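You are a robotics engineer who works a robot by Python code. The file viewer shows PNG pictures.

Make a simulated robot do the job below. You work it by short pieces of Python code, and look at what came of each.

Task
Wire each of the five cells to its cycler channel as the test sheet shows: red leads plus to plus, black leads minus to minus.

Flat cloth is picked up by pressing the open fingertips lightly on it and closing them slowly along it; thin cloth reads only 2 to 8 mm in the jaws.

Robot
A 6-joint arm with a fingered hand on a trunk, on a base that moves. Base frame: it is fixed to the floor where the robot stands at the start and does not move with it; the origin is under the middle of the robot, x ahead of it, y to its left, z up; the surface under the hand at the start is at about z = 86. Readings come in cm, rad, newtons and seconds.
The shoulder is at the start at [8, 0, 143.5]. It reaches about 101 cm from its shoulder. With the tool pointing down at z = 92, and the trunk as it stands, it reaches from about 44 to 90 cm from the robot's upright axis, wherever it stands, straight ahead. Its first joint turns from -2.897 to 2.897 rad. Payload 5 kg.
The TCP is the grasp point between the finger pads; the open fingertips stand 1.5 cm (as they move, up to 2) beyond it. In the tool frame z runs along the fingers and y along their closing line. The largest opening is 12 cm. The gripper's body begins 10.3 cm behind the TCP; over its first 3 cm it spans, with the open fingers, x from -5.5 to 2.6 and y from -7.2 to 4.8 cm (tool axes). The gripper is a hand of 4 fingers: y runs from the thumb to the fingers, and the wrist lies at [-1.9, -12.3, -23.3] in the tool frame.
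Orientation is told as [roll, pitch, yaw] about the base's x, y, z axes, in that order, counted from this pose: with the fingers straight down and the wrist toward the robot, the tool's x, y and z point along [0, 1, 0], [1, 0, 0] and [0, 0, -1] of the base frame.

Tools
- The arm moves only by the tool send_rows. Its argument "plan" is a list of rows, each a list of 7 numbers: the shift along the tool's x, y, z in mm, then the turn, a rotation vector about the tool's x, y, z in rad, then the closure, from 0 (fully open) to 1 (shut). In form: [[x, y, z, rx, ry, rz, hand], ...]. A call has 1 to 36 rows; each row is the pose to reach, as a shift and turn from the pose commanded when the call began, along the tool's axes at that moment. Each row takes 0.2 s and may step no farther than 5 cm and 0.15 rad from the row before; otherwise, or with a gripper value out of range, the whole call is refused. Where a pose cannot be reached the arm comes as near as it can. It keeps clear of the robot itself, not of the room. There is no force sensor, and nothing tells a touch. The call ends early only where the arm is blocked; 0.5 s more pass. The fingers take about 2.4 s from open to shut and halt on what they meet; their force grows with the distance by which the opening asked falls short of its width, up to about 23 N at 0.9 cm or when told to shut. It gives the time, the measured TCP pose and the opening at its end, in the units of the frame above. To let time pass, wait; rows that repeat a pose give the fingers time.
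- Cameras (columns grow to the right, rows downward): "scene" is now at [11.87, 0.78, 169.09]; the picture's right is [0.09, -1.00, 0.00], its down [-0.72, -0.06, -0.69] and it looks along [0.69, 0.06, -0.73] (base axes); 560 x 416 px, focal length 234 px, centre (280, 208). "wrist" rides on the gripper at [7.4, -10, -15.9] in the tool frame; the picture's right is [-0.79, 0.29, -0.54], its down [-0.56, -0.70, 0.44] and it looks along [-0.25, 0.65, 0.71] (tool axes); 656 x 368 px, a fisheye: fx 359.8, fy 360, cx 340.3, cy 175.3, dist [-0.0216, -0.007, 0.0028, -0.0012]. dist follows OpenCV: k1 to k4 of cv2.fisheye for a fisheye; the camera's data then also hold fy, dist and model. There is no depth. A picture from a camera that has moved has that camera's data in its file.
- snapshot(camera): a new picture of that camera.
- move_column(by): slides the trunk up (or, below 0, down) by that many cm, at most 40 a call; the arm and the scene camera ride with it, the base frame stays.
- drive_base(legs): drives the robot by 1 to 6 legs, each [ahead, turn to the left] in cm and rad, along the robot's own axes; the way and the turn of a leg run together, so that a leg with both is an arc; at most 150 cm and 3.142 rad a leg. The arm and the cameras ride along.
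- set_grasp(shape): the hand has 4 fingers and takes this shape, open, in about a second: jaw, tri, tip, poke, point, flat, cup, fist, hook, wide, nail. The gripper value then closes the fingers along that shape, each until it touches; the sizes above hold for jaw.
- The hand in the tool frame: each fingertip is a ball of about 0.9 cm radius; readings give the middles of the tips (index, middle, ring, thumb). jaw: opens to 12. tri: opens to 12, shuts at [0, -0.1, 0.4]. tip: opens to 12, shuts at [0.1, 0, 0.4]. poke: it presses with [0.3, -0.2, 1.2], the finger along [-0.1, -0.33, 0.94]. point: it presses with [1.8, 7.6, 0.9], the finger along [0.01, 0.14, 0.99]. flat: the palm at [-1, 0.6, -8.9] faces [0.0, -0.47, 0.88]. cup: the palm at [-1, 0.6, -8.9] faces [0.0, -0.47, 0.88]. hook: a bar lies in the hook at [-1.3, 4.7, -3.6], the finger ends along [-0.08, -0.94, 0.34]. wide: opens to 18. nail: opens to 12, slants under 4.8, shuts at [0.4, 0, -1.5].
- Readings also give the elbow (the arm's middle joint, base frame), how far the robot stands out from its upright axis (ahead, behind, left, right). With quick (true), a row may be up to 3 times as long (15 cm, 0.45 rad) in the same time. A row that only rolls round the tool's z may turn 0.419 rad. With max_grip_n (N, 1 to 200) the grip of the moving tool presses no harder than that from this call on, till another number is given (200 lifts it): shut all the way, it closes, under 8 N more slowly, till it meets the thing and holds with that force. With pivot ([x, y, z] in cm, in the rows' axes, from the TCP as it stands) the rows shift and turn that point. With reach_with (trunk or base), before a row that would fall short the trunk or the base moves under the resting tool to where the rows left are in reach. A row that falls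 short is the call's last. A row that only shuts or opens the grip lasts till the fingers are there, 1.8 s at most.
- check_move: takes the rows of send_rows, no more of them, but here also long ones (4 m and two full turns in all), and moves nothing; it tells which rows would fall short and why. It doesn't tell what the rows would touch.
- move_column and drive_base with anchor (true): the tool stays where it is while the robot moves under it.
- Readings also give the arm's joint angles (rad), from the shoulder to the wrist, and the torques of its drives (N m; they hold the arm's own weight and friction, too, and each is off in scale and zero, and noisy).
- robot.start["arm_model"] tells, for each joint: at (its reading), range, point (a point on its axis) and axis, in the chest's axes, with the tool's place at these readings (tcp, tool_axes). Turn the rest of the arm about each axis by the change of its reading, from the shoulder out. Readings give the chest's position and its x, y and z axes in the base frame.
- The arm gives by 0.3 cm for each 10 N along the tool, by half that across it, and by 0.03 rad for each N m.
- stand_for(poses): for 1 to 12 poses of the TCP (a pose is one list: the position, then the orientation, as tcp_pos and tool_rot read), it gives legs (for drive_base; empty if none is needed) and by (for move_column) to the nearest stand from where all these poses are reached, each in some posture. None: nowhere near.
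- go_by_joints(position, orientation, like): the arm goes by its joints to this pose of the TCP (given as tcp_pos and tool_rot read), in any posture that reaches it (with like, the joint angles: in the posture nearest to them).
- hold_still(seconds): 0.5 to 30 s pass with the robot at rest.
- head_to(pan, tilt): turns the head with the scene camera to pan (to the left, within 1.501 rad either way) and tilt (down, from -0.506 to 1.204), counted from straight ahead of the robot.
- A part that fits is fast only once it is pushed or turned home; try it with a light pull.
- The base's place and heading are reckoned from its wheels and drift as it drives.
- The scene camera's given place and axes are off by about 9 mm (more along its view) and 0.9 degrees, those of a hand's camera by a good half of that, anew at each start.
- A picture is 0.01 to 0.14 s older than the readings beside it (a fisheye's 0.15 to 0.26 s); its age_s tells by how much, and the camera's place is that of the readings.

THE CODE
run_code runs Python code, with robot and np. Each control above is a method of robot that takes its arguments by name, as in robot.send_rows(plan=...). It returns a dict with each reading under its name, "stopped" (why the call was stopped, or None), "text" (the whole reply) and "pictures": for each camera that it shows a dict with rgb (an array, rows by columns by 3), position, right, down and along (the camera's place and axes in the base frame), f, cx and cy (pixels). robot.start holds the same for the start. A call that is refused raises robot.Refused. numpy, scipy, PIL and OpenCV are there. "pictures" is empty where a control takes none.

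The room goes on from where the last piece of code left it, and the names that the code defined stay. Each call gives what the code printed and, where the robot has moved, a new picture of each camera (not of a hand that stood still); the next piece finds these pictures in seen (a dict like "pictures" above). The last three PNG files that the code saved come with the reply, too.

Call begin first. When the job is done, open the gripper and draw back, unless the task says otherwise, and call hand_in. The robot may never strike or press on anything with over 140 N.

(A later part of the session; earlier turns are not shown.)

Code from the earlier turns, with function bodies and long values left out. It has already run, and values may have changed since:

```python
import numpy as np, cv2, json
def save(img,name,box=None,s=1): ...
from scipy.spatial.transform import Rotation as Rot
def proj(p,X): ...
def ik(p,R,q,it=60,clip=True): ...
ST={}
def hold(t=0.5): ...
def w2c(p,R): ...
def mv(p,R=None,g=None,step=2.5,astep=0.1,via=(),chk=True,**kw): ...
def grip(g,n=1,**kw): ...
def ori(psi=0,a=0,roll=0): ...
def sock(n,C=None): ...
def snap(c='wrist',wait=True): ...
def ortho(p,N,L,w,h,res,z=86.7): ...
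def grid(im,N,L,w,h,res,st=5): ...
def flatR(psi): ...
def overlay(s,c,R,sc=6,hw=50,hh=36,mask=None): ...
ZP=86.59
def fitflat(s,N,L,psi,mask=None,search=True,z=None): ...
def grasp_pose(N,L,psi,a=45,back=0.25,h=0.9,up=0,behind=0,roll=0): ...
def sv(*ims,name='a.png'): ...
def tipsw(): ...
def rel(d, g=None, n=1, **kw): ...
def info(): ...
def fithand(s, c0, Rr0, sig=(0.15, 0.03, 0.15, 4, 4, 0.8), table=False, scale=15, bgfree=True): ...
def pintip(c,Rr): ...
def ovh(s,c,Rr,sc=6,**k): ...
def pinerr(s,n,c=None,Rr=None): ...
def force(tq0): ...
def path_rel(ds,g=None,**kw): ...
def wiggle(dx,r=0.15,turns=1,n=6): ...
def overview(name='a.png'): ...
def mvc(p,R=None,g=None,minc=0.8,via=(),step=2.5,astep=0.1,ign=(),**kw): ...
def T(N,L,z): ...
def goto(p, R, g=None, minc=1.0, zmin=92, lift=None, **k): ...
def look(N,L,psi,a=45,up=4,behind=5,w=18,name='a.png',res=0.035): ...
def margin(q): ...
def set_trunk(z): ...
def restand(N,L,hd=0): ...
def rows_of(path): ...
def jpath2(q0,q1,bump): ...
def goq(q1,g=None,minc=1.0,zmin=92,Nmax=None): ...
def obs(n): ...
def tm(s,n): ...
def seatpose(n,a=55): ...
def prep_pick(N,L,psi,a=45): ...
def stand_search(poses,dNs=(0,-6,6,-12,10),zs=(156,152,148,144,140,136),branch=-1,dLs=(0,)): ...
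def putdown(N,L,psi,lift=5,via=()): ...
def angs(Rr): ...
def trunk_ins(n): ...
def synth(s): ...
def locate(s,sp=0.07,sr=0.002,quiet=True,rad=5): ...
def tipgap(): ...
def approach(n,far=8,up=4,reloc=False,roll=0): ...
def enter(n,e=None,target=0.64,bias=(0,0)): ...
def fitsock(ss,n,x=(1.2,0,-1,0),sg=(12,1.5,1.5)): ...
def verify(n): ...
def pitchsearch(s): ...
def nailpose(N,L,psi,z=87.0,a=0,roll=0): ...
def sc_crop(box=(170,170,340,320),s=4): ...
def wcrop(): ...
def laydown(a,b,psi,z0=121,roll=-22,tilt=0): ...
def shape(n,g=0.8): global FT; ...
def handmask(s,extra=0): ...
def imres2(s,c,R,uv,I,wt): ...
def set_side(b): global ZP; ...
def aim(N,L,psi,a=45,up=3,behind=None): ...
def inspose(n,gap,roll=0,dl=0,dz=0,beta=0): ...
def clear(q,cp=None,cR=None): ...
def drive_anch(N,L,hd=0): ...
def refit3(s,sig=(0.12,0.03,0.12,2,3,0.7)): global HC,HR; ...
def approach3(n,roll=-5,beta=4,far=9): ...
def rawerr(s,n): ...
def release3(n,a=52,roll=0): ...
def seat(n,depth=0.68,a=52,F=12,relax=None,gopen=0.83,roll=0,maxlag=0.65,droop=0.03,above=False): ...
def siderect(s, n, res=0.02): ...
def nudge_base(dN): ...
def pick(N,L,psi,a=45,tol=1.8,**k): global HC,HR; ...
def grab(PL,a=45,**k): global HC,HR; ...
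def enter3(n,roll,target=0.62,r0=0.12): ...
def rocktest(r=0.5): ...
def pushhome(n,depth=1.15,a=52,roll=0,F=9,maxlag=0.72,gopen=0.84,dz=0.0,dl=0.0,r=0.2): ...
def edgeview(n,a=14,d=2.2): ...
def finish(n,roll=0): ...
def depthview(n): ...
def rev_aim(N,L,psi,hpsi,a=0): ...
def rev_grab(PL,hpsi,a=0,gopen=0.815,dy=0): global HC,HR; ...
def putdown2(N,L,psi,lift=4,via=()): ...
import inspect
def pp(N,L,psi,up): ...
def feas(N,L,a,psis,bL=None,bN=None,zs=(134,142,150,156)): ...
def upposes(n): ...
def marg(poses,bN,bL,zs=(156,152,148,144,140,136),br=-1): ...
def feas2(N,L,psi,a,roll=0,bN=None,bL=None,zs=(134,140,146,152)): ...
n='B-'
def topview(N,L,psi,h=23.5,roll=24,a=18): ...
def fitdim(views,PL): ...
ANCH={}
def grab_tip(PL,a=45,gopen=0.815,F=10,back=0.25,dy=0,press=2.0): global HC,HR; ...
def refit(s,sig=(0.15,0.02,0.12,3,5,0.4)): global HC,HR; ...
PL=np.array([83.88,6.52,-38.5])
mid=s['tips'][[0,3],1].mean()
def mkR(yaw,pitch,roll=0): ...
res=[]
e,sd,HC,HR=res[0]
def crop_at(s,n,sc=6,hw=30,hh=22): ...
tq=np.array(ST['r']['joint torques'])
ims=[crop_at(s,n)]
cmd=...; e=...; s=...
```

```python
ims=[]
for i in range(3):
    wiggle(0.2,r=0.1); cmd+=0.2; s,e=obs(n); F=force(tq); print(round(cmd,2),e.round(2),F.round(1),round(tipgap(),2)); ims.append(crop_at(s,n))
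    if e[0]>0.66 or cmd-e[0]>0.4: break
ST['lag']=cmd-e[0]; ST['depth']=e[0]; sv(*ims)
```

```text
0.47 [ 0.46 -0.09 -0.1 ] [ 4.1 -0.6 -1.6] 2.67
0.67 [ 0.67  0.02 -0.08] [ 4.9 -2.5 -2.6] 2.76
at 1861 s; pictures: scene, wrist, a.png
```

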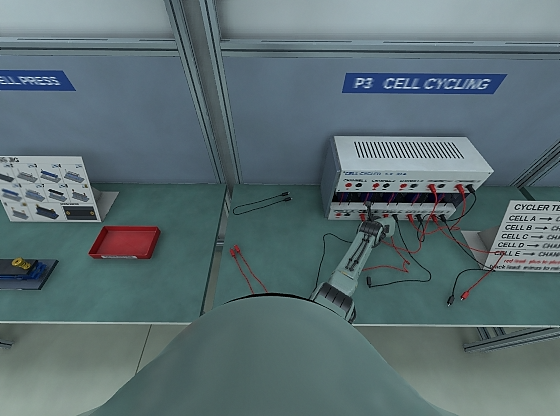

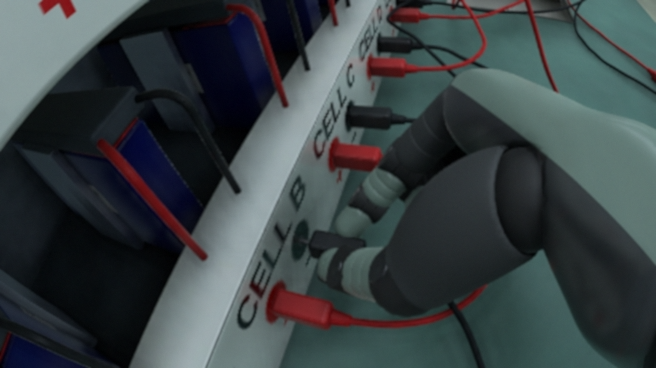

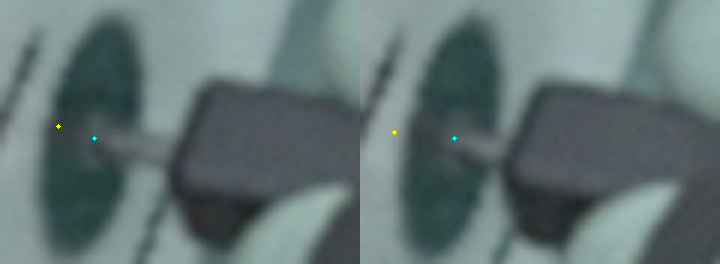

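```python
wiggle(0.15,r=0.1); cmd+=0.15; s,e=obs(n); print(cmd,e.round(2),force(tq).round(1)); ST['lag']=cmd-e[0]
ok2,ims2=seat(n,roll=12); print(ok2); path_rel([[-0.3,0,0.8],[-1.5,0,2]]); x,im=depthview(n); sv(*ims2,im)
s=snap(); locate(s); save(np.hstack([siderect(s,'B-'),siderect(s,'B+'),siderect(s,'C-')]),'b.png')
```

```text
0.8249099639803831 [ 0.73 -0.04 -0.07] [ 5.5 -2.1 -2.7]
regrip at [-2.61 -0.1  -0.05] [-1.  0.  0.]
-2.50/0.19/-2N -2.39/0.38/7N -2.27/0.46/-5N -1.99/0.38/-1N -1.87/0.46/2N -1.78/0.56/2N [-1.78 -0.07  0.02] [[0.15, 1.37], [0.11, -1.6]]
True
depth B- [ 1.14  1.28  2.5  -1.96]
at 1889 s; pictures: scene, wrist, a.png, b.png
```

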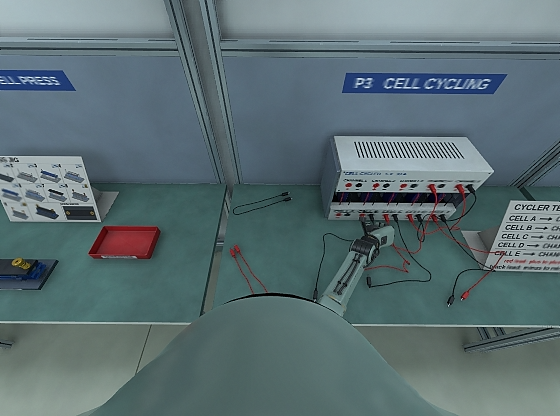

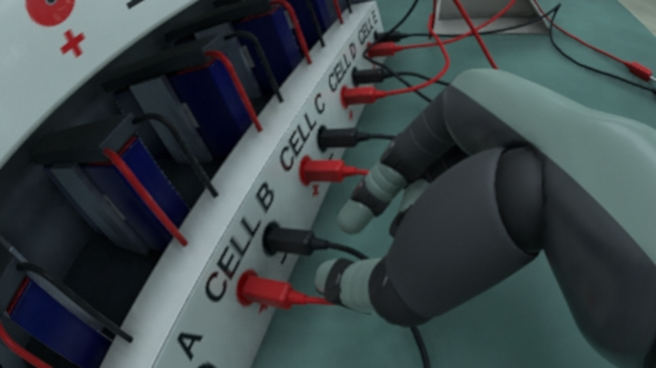

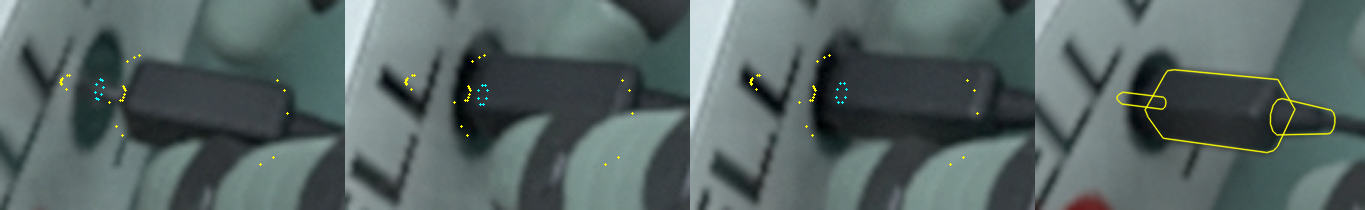

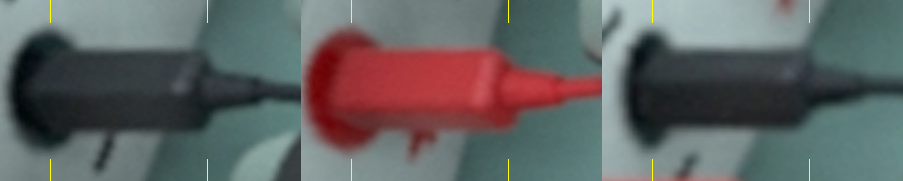

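```python
ims=pushhome(n,1.2,roll=12); x,im=depthview(n); sv(*ims,im,name='b.png')
path_rel([[-1,0,2],[-3,0,4],[-6,0,6]]); goto(T(70,-10,108),ori(60,20)); S=overview('a.png'); info()
```

```text
behind at [-4.16 -0.02 -0.01] [[0.33, 0.93, 0.65], [0.13, -1.21, 0.29]]
-4.12/0.24/-2N/2.1 -4.04/0.44/-3N/2.1 -3.96/0.64/-1N/2.0 -3.93/0.90/3N/1.9 [-3.93 -0.13  0.04] [[0.26, 0.82], [-0.24, -1.06]]
depth B- [ 1.18  0.34  1.78 -1.29]
tcp [ 69.89  -9.83 107.92] tipz [107.45 107.66] tips [0.11, 1.93, 0.55] [-0.02, -1.98, 0.26] gap 2.04 tq [-0.5, 18.43, -1.14, 14.16, 1.61, 0.71, -0.03] None
at 1913 s; pictures: scene, wrist, b.png, a.png
```

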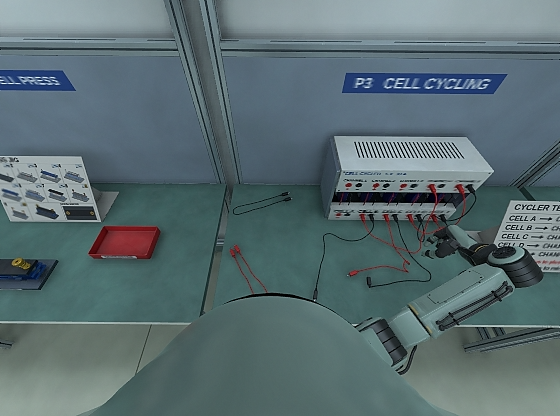

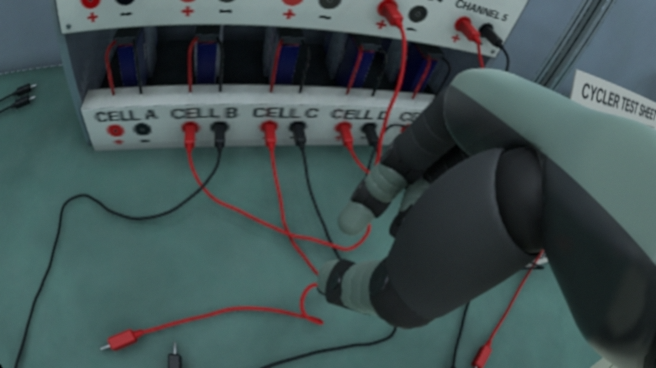

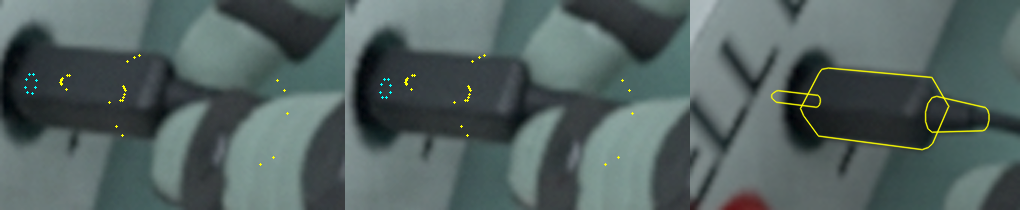

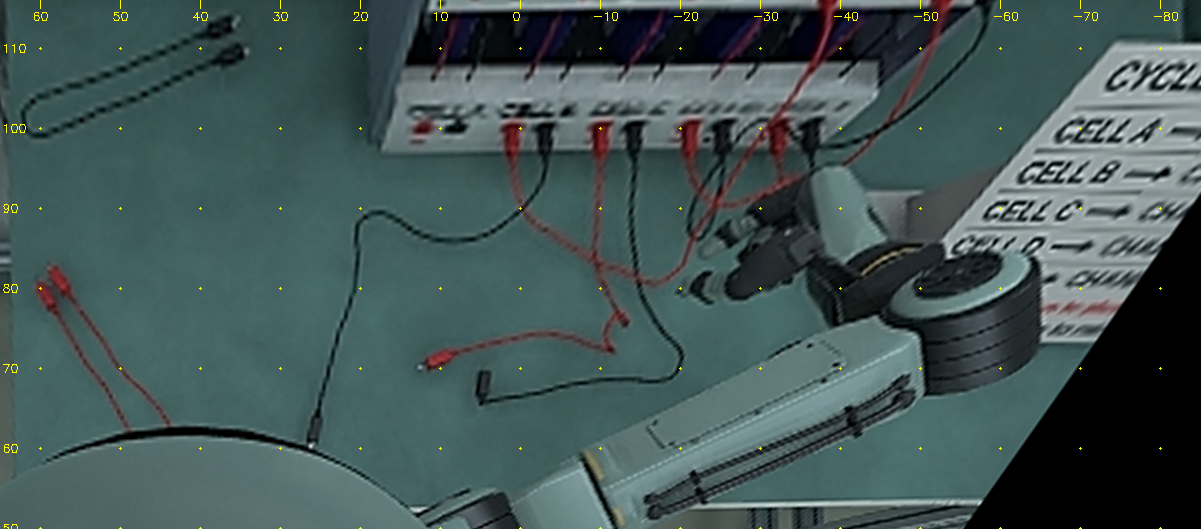

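```python
def pk(N,L,psi,a=0): return [grasp_pose(N,L,psi,a),grasp_pose(N,L,psi,a,up=8,behind=3.5)]
for bN,bL in ((12,9),(10,6),(13,4)):
    print(bN,bL,marg(pk(61.3,25.5,170),bN,bL,zs=(156,150,144)),marg(pk(62,-31.5,128),bN,bL,zs=(156,148,140)),marg(pk(60,-25.5,140),bN,bL,zs=(156,148,140)),marg(upposes('4-'),bN,bL,zs=(156,150)),marg(upposes('3+'),bN,bL,zs=(156,150)))
```

```text
12 9 (0.4, 156) (0.33, 148) (0.35, 156) (-9, None) (0.23, 150)
10 6 (0.46, 156) (0.33, 148) (0.36, 156) (-9, None) (0.18, 150)
13 4 (0.39, 156) (0.44, 156) (0.29, 156) (0.34, 150) (0.27, 156)
at 1913 s; pictures: none, as the robot has not moved
```

```python
r=restand(13.8,4.5); shape('tri'); set_trunk(prep_pick(61.3,25.5,170,0))
PL,s=aim(61.3,25.5,170,0); sv(overlay(s,T(PL[0],PL[1],ZP),flatR(PL[2]),4,hh=45),grid(ortho(s,61.3,25.5,14,14,0.035,86.8),61.3,25.5,14,14,0.035,2))
```

```text
drive [[0.0, 1.32], [-34.33, 0.0], [0.0, -1.34]] None [15.33  4.08  0.02]
coarse 660.0 -0.06 [-1.2 -0.1  0. ]
[27, 27] [ 1.901 -0.233  0.024  0.055] 0.19
[26, 28] [0.012 0.001 0.023 0.   ] 0.14
[26, 29] [ 0.     0.     0.023 -0.   ] 0.12
base [14.63  4.23  0.02]
pick margin 0.34 150.0
res flat/side 5.12 8.52
fit [ 61.12  25.69 171.76] flat
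at 1943 s; pictures: scene, wrist, a.png
```

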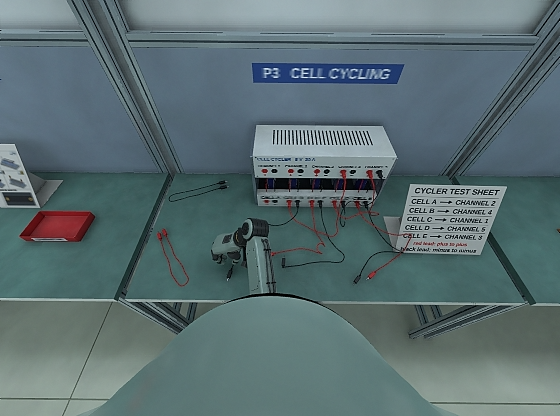

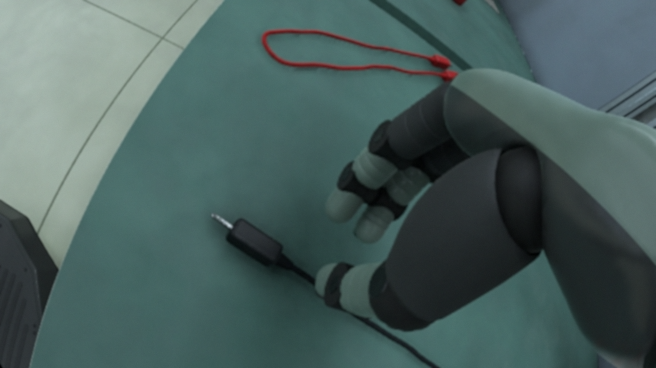

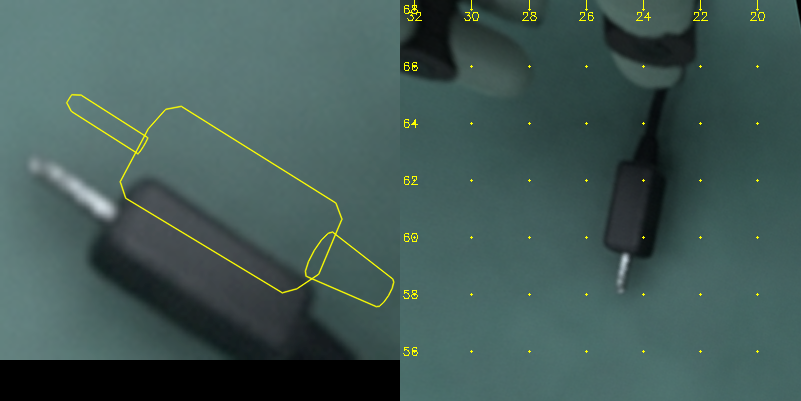

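```python
PL,s=aim(61.0,24.35,170,0); sv(overlay(s,T(PL[0],PL[1],ZP),flatR(PL[2]),4,hh=45),grid(ortho(s,61.3,24.5,14,14,0.035,86.8),61.3,24.5,14,14,0.035,2)); xx=fitdim([s],PL); set_side(False)
```

```text
res flat/side 6.22 7.23
fit [ 60.99  24.43 167.47] flat
[ 62.98  28.02 167.89   1.85   1.81   4.25   1.7   79.42  -1.85  -1.04] 5.535490177771969
at 1944 s; pictures: scene, wrist, a.png
```

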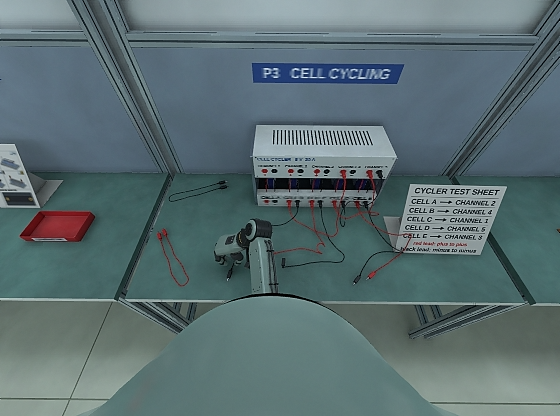

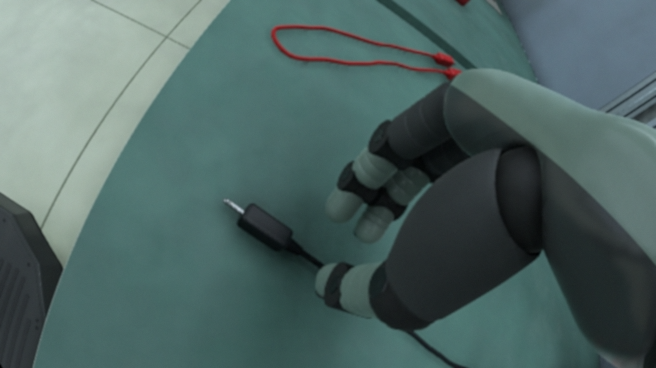

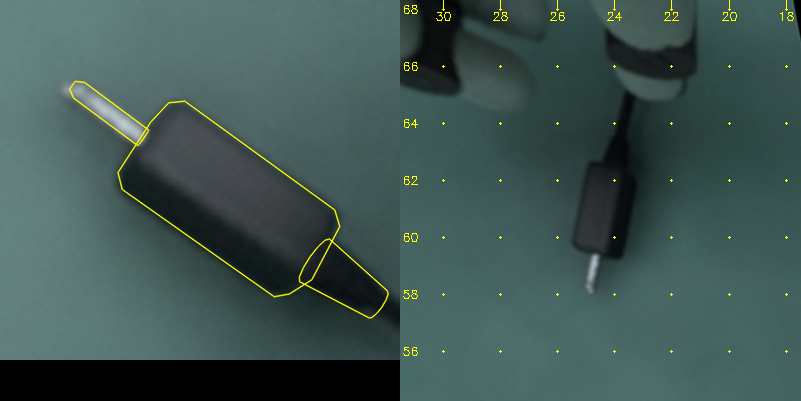

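```python
PL[2]=169; ims=grab(PL,0); sv(*ims); info()
```

```text
down 4 5.2 [87.05 87.01 87.07]
tips [[1.19, 1.16, 0.48], [-1.1, 1.22, 0.48], [-0.02, -1.56, 0.34]]
angs [-1.   0.1] [-1.3 -0.6] res 6.1 6.2 c [ 0.14 -0.16  0.97] [ 0.11 -0.18  0.99] tip [ 2.97 -0.11  0.96]
tcp [61.29 24.34 89.85] tipz [89.37 89.51] tips [1.19, 1.16, 0.48] [-0.02, -1.56, 0.34] gap 0.94 tq [-0.85, 10.24, 0.21, 14.62, 1.76, 0.28, 0.0] None
at 1953 s; pictures: scene, wrist, a.png
```

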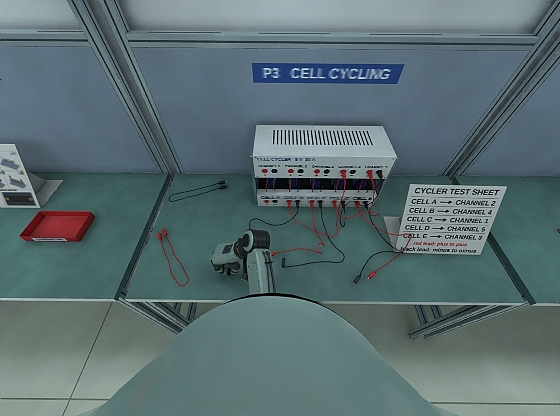

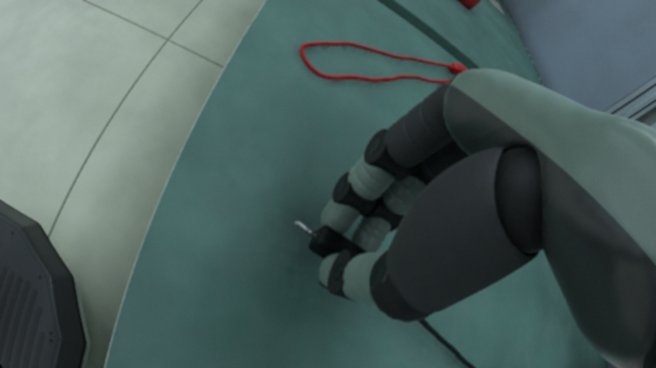

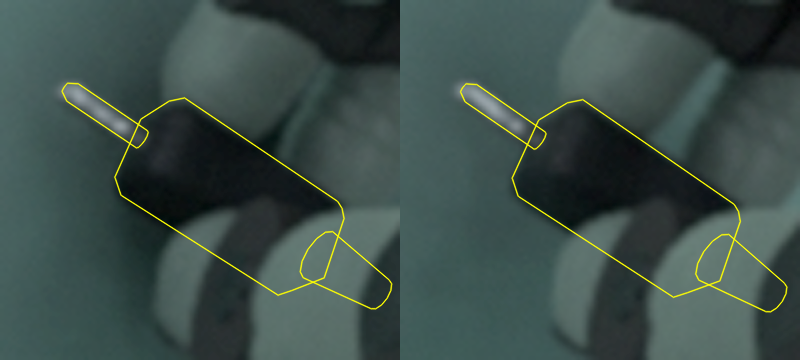

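```python
n='4-'; mvc(T(66,22,101),ori(160,3,-3),step=1.2); goto(T(71,10,110),ori(105,8,-8),step=1.2); print(tipgap()); goto(T(75,-10,111),ori(50,10,-8),step=1.2); goto(T(79,-22,110),ori(10,8,-3),step=1.2); print(tipgap())
s,im=approach3(n,roll=2); sv(im); info()
```

```text
2.7199999999999998
2.8899999999999997
margin -5.0 150.0
refit [-1. -4.] c [ 0.12 -0.19  1.06] tip [ 2.97 -0.14  0.86] res 10.1 [ 1.24  1.19 -1.59]
loc 12 [ 0.2   0.08 -0.04] [ 0.2 -1.3  1.1] rms 0.17
err [-7.85 -0.02  0.08] [0.2 4.3]
tcp [ 85.97 -25.04 110.31] tipz [109.74 110.08] tips [1.18, 1.24, 0.53] [-0.02, -1.59, 0.3] gap 0.77 tq [-0.68, 23.07, -0.25, 14.08, -1.54, 0.41, -0.01] None
at 1968 s; pictures: scene, wrist, a.png
```

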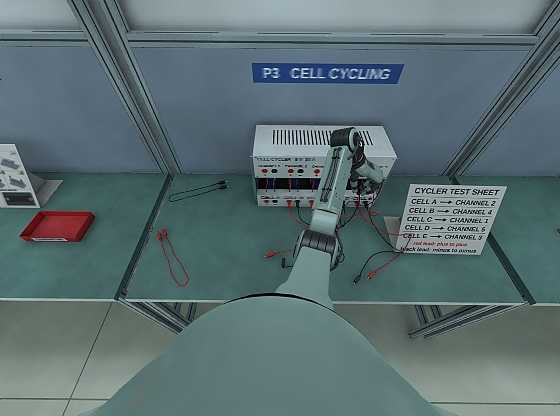

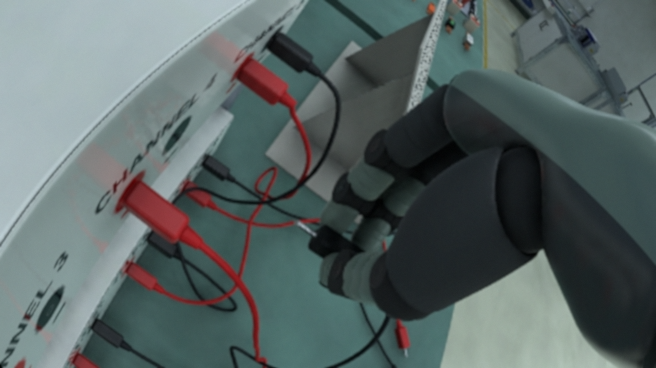

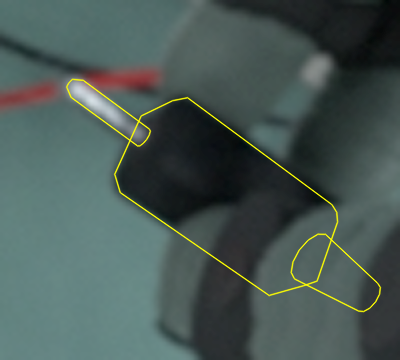

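```python
for rl in (2,-2):
  for bt in (4,7):
    q=ik(*w2c(*inspose(n,-0.7,rl,beta=bt)),ST['q'])[0]; print(rl,bt,clear(q),round(margin(q),2))
```

```text
2 4 {'cycler': (0.3, 2), 'sheet': (15.6, 6), 'wall': (14.6, 21), 'table': (25.0, 1)} 0.33
2 7 {'cycler': (0.5, 2), 'sheet': (15.5, 6), 'wall': (15.6, 21), 'table': (24.9, 1)} 0.47
-2 4 {'cycler': (0.3, 2), 'sheet': (16.1, 6), 'wall': (14.6, 21), 'table': (25.2, 1)} 0.35
-2 7 {'cycler': (0.6, 2), 'sheet': (16.0, 6), 'wall': (15.5, 21), 'table': (25.1, 1)} 0.48
at 1968 s; pictures: none, as the robot has not moved
```

```python
ok,ims=enter3(n,2); print(ok,ST['depth'],ST['lag']); d=rocktest(); sv(*ims)
```

```text
refit [-0.8 -4. ] c [ 0.13 -0.2   1.05] tip [ 2.98 -0.16  0.85] res 10.3 [ 1.24  1.19 -1.59]
beta 7.0 mid 9 [-6.3   0.1  -0.01] bias [ 0.18  0.05 -0.01]
end clearance (0.6, 2) (15.6, 6)
pre [-0.63  0.01  0.21]
cmd 0.05 [-0.02 -0.02 -0.01] [-1.  1.  1.] [[1.12, 1.22], [-1.17, 1.12], [-0.02, -1.59]]
cmd 0.35 [ 0.21 -0.07 -0.03] [0. 2. 0.] [[1.01, 1.05], [-1.17, 1.12], [-0.07, -1.53]]
cmd 0.60 [ 0.44 -0.02  0.03] [ 2.  2. -1.] [[1.1, 1.22], [-1.17, 1.12], [-0.07, -1.53]]
cmd 0.85 [ 0.7  -0.13  0.01] [3. 2. 0.] [[1.1, 1.22], [-1.16, 1.15], [-0.07, -1.53]]
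True 0.7038760900287108 0.1461239099712892
rock [[-0.2, 0.12, 4.55, -0.13], [-0.32, -0.15, -3.57, -0.06]] diff [ 0.12  0.27  8.12 -0.07]
at 1986 s; pictures: scene, wrist, a.png
```

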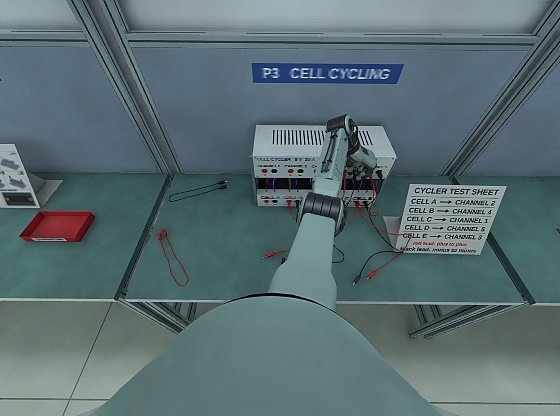

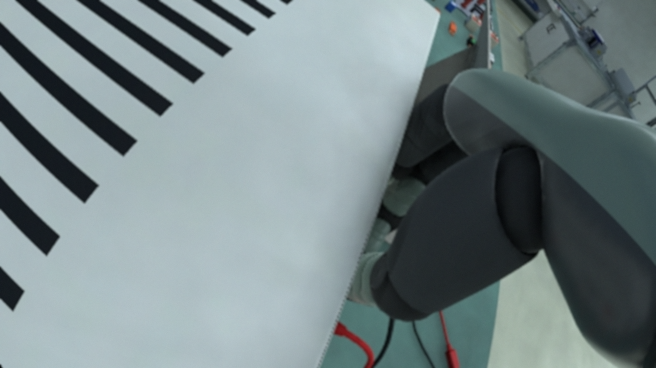

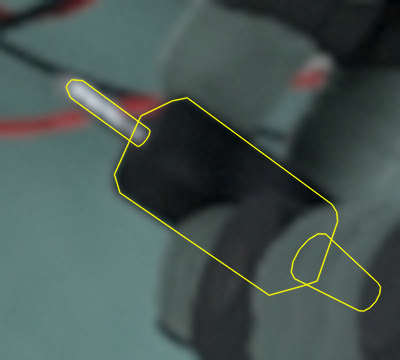

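```python
wiggle(0.3,r=0.1); ST['lag']=0.25
x,c,im=release3(n,roll=12); sv(im)
```

```text
in socket [  0.68   9.54 -10.17   1.34]
at 1996 s; pictures: scene, wrist, a.png
```

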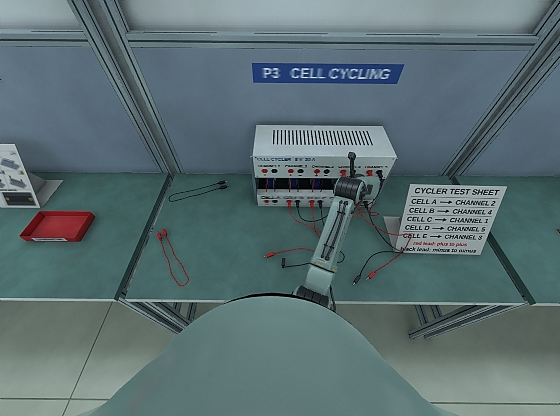

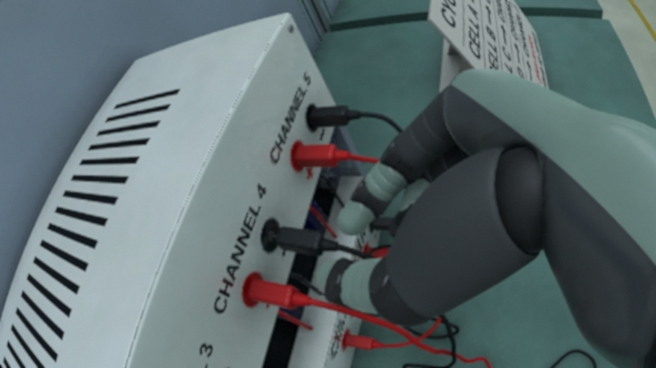

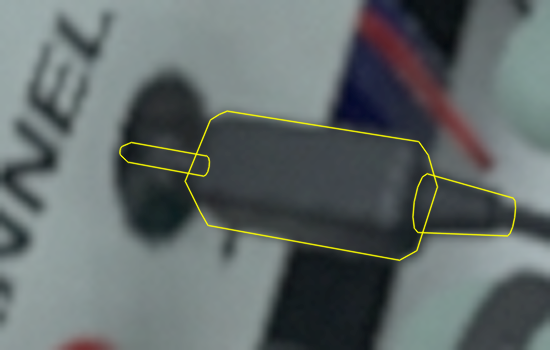

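```python
ok2,ims2=seat(n,0.72,droop=0.25,above=True,roll=12); print(ok2); path_rel([[-0.3,0,0.8],[-1.5,0,2]]); x,im=depthview(n); sv(*ims2,im)
```

```text
regrip at [-2.45  0.04 -0.36] [0. 1. 0.]
-2.24/0.09/2N -2.09/0.24/7N -2.02/0.38/6N -1.84/0.39/8N -1.58/0.34/8N -1.45/0.41/5N -1.34/0.50/9N -1.20/0.55/9N -1.17/0.72/15N [-1.17 -0.07 -0.  ] [[0.17, 1.31], [-0.07, -1.53]]
True
depth 4- [ 0.52  0.47 11.21 -7.18]
at 2026 s; pictures: scene, wrist, a.png
```

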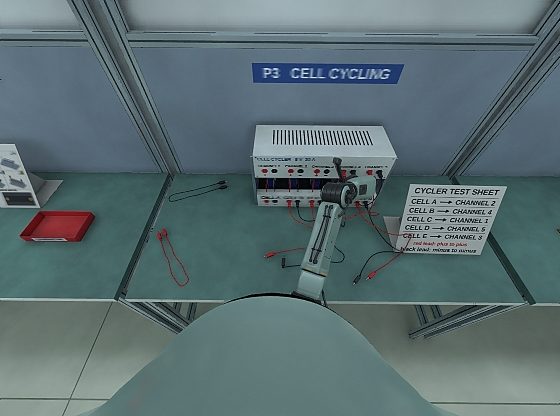

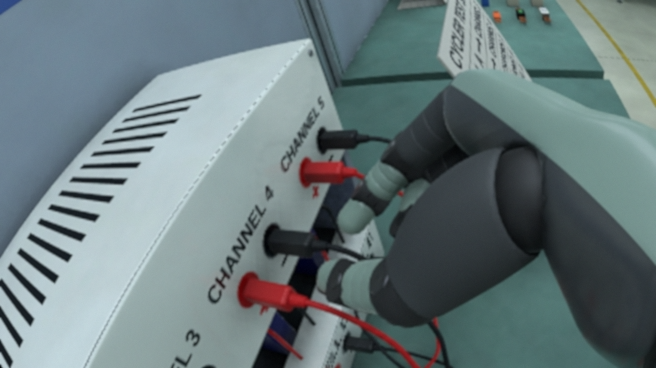

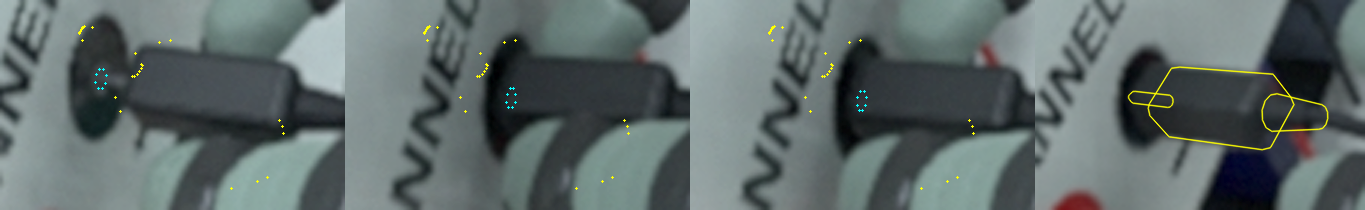

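```python
s=edgeview(n); print(fitsock([s],n)[0].round(2)); save(np.hstack([siderect(s,'4-'),siderect(s,'4+'),siderect(s,'5+'),siderect(s,'5-')]),'b.png')
```

```text
(few patches)[ 1.22 17.43  3.72  0.14]
at 2028 s; pictures: scene, wrist, b.png
```

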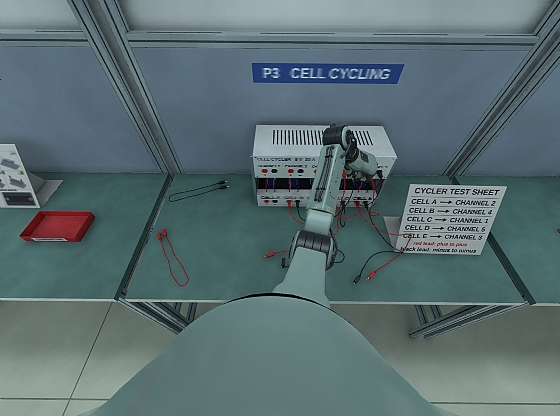

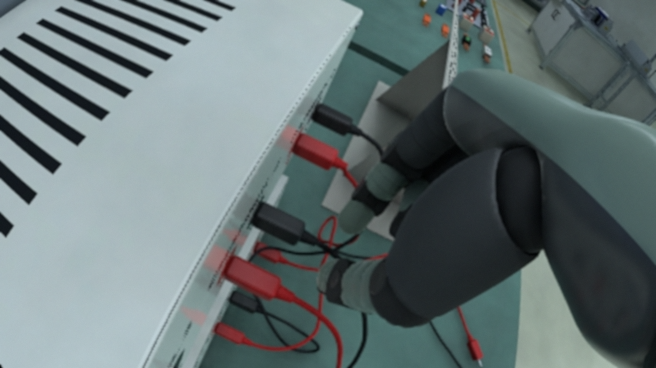

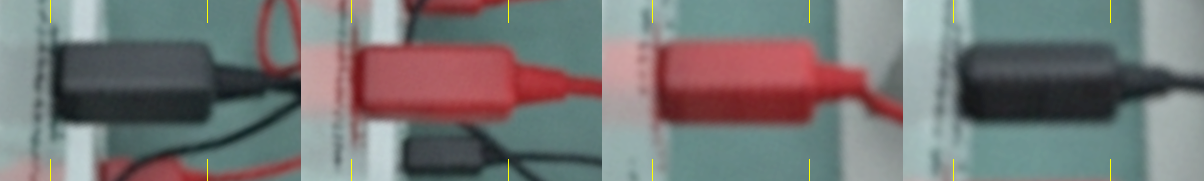

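```python
path_rel([[-3,0,1],[-6,0,2]]); goto(T(74,-16,113),ori(40,12,-5)); goto(T(68,8,110),ori(70,12,-5)); S=overview('b.png')
shape('tri'); set_trunk(prep_pick(62,-31.2,128,0)); goto(*grasp_pose(62,-31.2,128,0,up=12,behind=2)); s=look(62,-31.2,128,0,up=5,behind=3,w=20,name='a.png')
```

```text
pick margin 0.33 154.0
at 2044 s; pictures: scene, wrist, b.png, a.png
```

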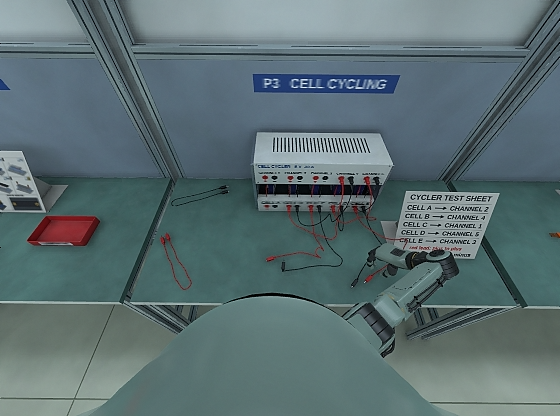

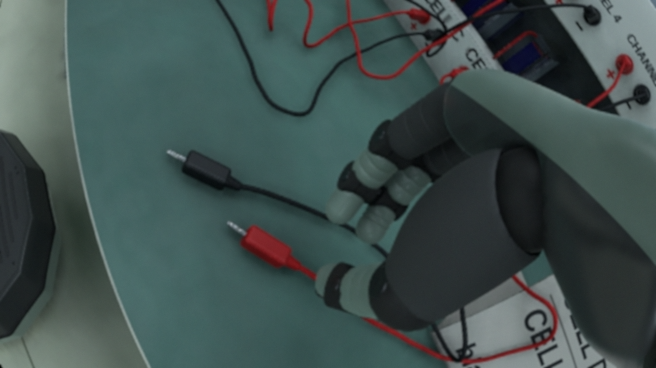

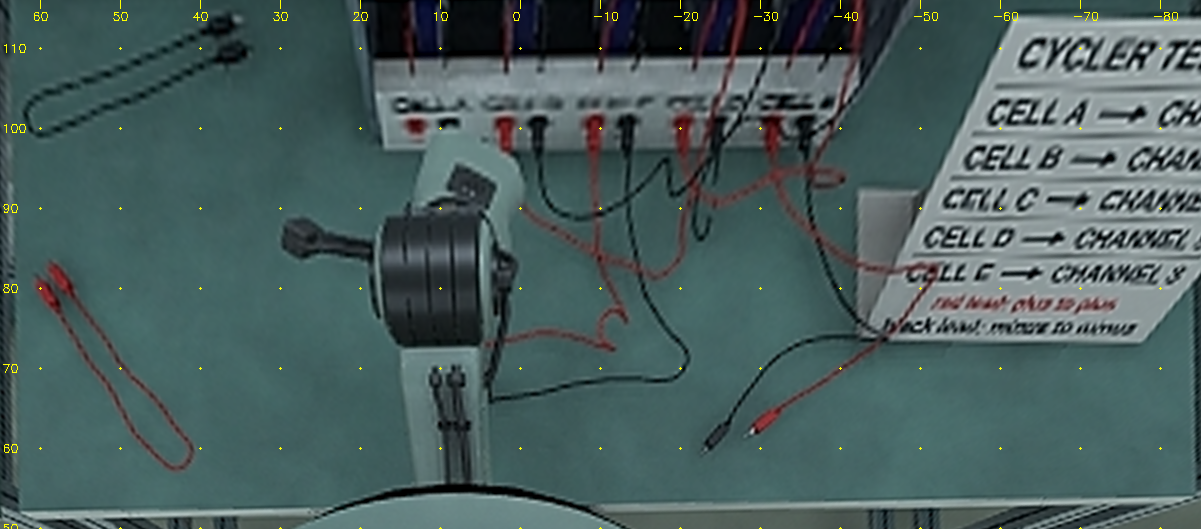

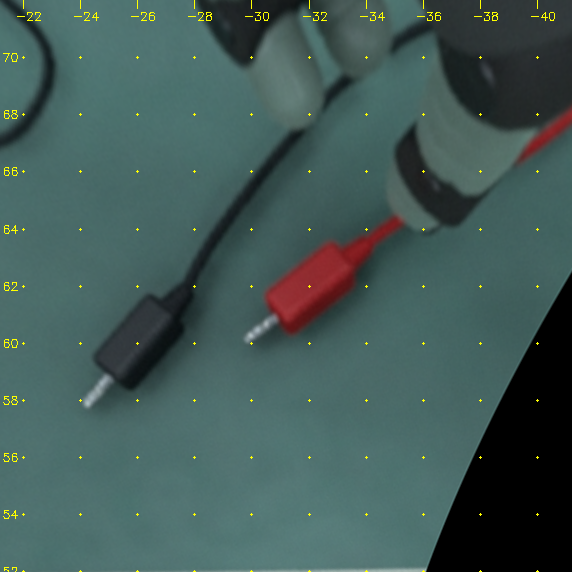

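```python
set_side(False); PL,e=fitflat(s,61.95,-32.1,129,search=False); print(PL,e); im=overlay(s,T(PL[0],PL[1],ZP),flatR(PL[2]),4,hh=45)
assert e<9 and abs(PL[0]-61.95)<0.5 and abs(PL[1]+32.1)<0.5
ims=grab(PL,0); sv(im,*ims); info()
```

```text
[ 61.98845756 -32.00457703 128.07644594] 5.26162839785801
down 5 2.5 [87.18 87.21 87.28]
tips [[1.12, 1.48, 0.38], [-1.17, 1.27, 0.51], [0.08, -1.52, 0.38]]
angs [-5.4 -0.2] [-5.1  0.9] res 7.4 6.1 c [ 0.26 -0.01  0.99] [ 0.19 -0.03  1.02] tip [3.03 0.22 1.06]
tcp [ 62.12 -32.02  89.91] tipz [89.53 89.53] tips [1.12, 1.48, 0.38] [0.08, -1.52, 0.38] gap 0.83 tq [-0.81, 18.22, 0.44, 13.54, 1.91, -0.3, -0.08] None
at 2055 s; pictures: scene, wrist, a.png
```

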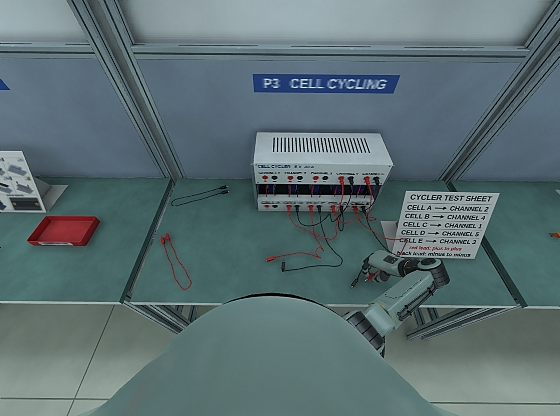

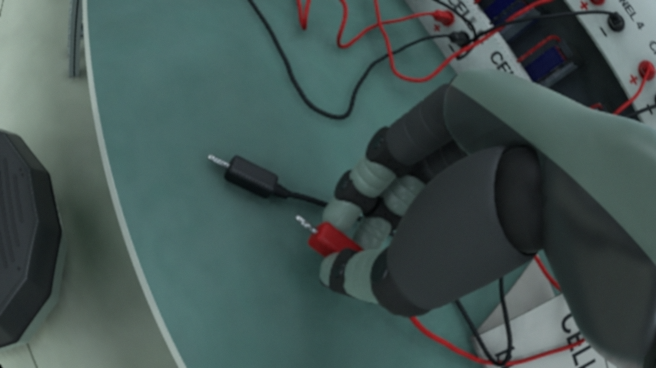

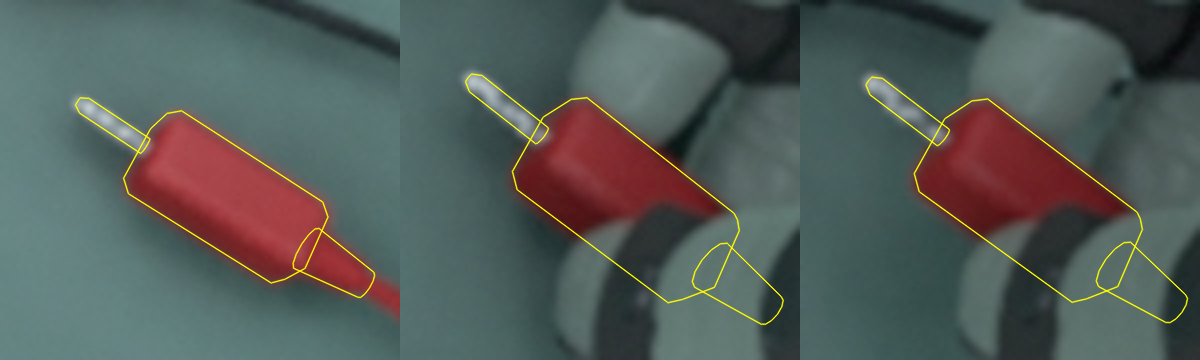

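```python
n='3+'; mvc(T(63,-29,100),ori(125,3,-3),step=1.2); goto(T(69,-19,108),ori(95,8,-8),step=1.2); print(tipgap()); goto(T(76,-11,110),ori(40,10,-8),step=1.2); print(tipgap())
s,im=approach3(n,roll=-5); sv(im); info()
```

```text
3.01
3.01
margin -5.0 154.0
refit [-5.  -2.2] c [ 0.09 -0.05  1.1 ] tip [2.94 0.2  0.99] res 11.0 [ 1.48  1.27 -1.53]
loc 21 [ 0.19  0.18 -0.1 ] [ 0.1 -0.3  0.5] rms 0.14
err [-7.86  0.22 -0.05] [0.2 4.1]
tcp [ 85.68  -9.87 110.3 ] tipz [110.08 109.8 ] tips [1.12, 1.48, 0.38] [-0.11, -1.53, 0.36] gap 0.84 tq [-0.22, 19.95, 0.36, 13.75, -1.91, 0.31, -0.02] None
at 2066 s; pictures: scene, wrist, a.png
```

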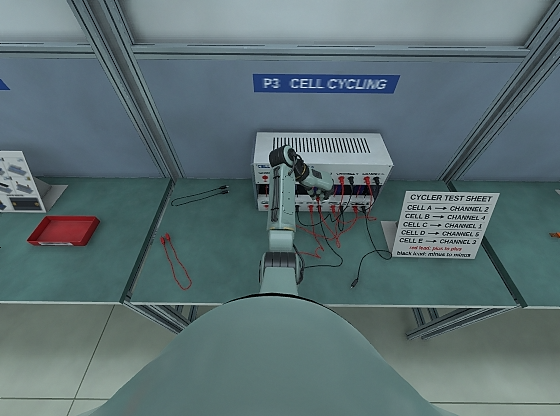

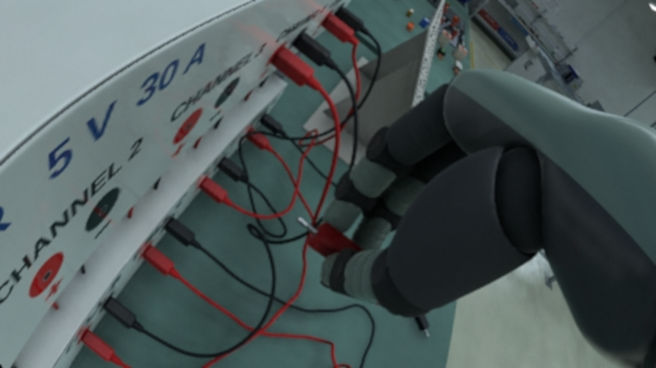

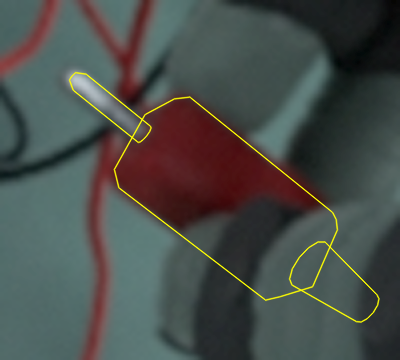

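```python
for rl in (-5,):
  for bt in (4,6.7,8):
    q=ik(*w2c(*inspose(n,-0.7,rl,beta=bt)),ST['q'])[0]; print(rl,bt,clear(q),round(margin(q),2))
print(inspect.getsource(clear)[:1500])
```

```text
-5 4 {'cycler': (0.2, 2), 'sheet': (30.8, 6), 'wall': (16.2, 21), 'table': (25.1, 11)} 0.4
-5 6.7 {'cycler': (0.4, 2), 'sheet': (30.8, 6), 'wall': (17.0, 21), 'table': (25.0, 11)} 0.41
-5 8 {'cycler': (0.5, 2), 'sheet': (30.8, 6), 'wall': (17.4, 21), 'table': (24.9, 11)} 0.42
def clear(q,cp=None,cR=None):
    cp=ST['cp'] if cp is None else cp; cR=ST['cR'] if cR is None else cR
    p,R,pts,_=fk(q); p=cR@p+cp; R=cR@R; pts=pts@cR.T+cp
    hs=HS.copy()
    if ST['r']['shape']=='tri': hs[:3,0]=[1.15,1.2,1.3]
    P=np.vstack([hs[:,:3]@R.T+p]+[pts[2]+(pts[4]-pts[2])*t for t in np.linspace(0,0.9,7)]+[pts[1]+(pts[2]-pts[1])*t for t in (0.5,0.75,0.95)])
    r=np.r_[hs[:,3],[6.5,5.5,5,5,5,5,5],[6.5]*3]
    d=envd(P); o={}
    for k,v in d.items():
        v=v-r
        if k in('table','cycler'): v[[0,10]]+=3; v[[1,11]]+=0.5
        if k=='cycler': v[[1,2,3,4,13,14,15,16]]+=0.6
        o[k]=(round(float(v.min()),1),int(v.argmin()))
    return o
at 2066 s; pictures: none, as the robot has not moved
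```

```python
ok,ims=enter3(n,-5); print(ok,ST['depth'],ST['lag']); d=rocktest(); sv(*ims)
```

```text
refit [-4.6 -3.5] c [ 0.13 -0.05  1.12] tip [2.97 0.18 0.95] res 10.9 [ 1.48  1.27 -1.53]
beta 6.7 mid 16 [-6.3  -0.01  0.12] bias [ 0.14  0.1  -0.05]
end clearance (0.6, 2) (30.7, 6)
pre [-0.64 -0.32 -0.16]
cmd 0.05 [-0.06 -0.04 -0.03] [ 1.  1. -0.] [[1.12, 1.48], [-1.17, 1.27], [-0.11, -1.53]]
cmd 0.35 [0.27 0.05 0.03] [ 3.  0. -1.] [[1.12, 1.48], [-1.17, 1.27], [0.02, -1.5]]
cmd 0.60 [ 0.37 -0.07  0.  ] [ 5.  2. -1.] [[1.12, 1.48], [-1.17, 1.27], [-0.09, -1.46]]
cmd 0.85 [ 0.64 -0.04 -0.1 ] [ 6.  1. -3.] [[1.12, 1.48], [-1.17, 1.27], [-0.09, -1.46]]
True 0.638533314384697 0.21146668561530302
rock [[-0.03, 0.4, 4.92, -0.13], [-0.2, -0.02, -4.56, -0.07]] diff [ 0.17  0.42  9.48 -0.06]
at 2084 s; pictures: scene, wrist, a.png
```

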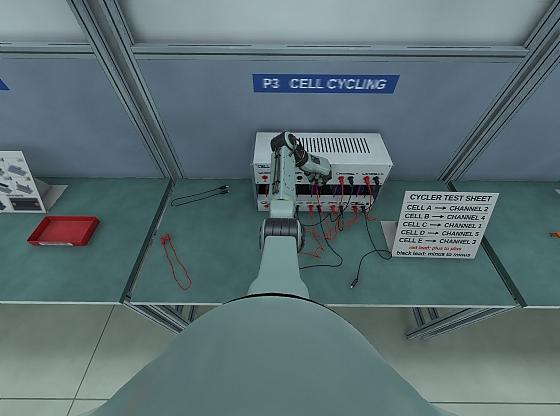

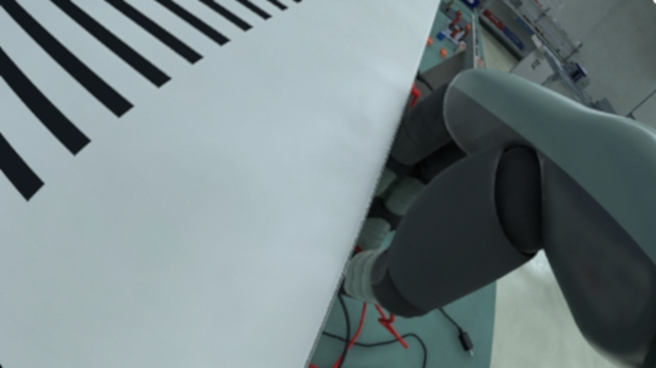

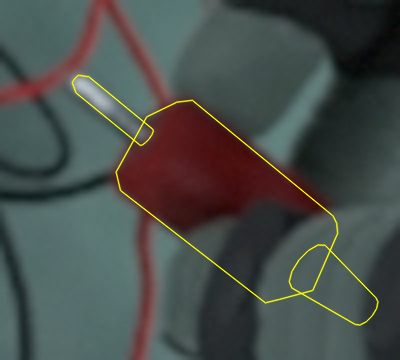

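```python
wiggle(0.3,r=0.1); ST['lag']=0.25
x,c,im=release3(n,roll=0); sv(im)
```

```text
in socket [ 0.56 -5.03 -7.42  0.11]
at 2095 s; pictures: scene, wrist, a.png
```

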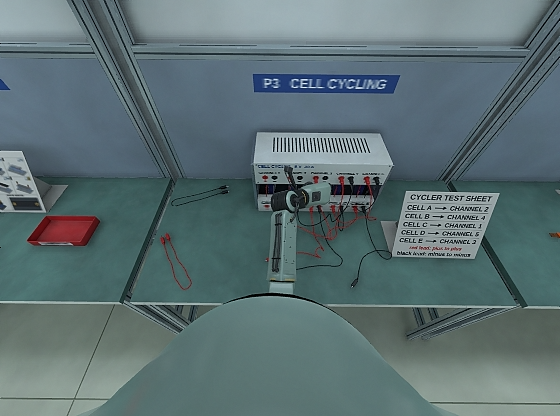

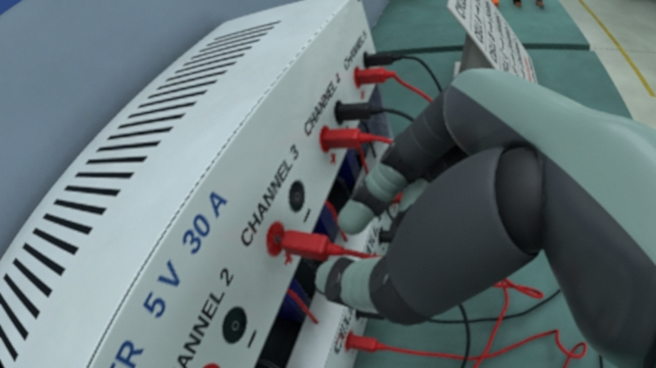

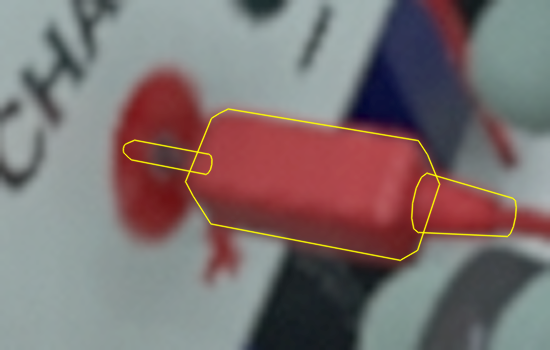

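```python
ok2,ims2=seat(n,0.6,droop=0.25,above=True,roll=0); print(ok2); path_rel([[-0.3,0,0.8],[-1.5,0,2]]); x,im=depthview(n); sv(*ims2,im)
```

```text
regrip at [-2.62  0.11 -0.29] [ 2. -1. -1.]
-2.39/0.07/6N -2.33/0.32/7N -2.11/0.30/8N -1.95/0.34/6N -1.71/0.29/5N -1.61/0.40/6N -1.38/0.37/9N -1.28/0.46/10N -1.18/0.57/14N [-1.18 -0.05  0.02] [[0.19, 1.32], [0.1, -1.46]]
True
depth 3+ [ 1.16 -3.46  0.58  0.75]
at 2125 s; pictures: scene, wrist, a.png
```

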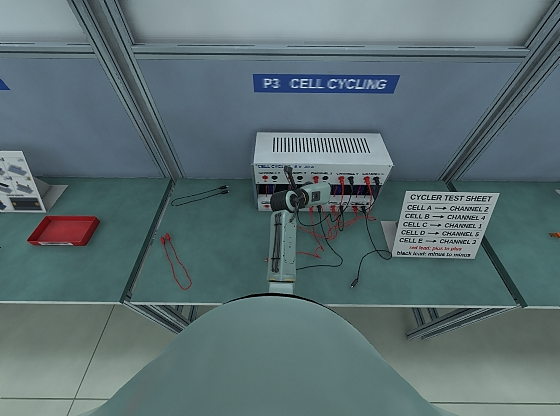

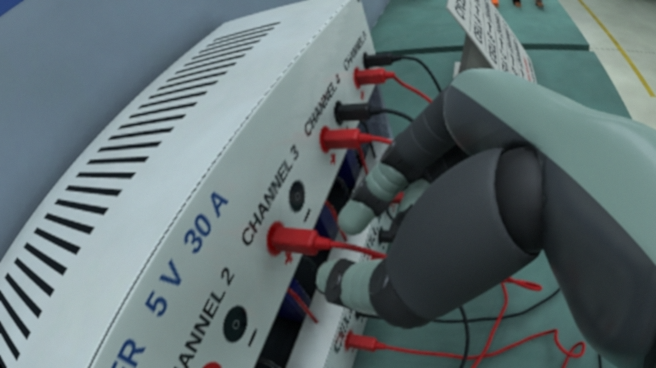

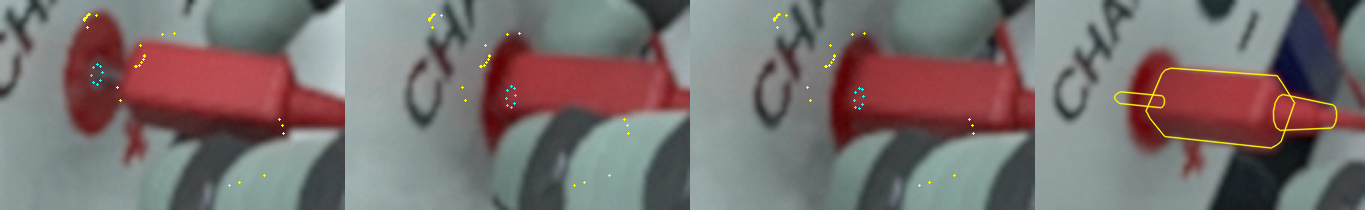

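```python
s=edgeview(n); print(fitsock([s],n)[0].round(2)); save(np.hstack([siderect(s,'3+'),siderect(s,'4+'),siderect(s,'4-')]),'b.png')
path_rel([[-3,0,1],[-6,0,2]]); goto(T(74,-10,113),ori(45,12,-5)); shape('tri'); set_trunk(prep_pick(60.1,-26,140,0)); goto(*grasp_pose(60.1,-26,140,0,up=12,behind=2)); s=look(60.1,-26,140,0,up=4,behind=3.5,w=16,name='a.png')
```

```text
[ 1.28  1.82 -0.17  1.5 ]
pick margin 0.29 156.0
at 2141 s; pictures: scene, wrist, b.png, a.png
```

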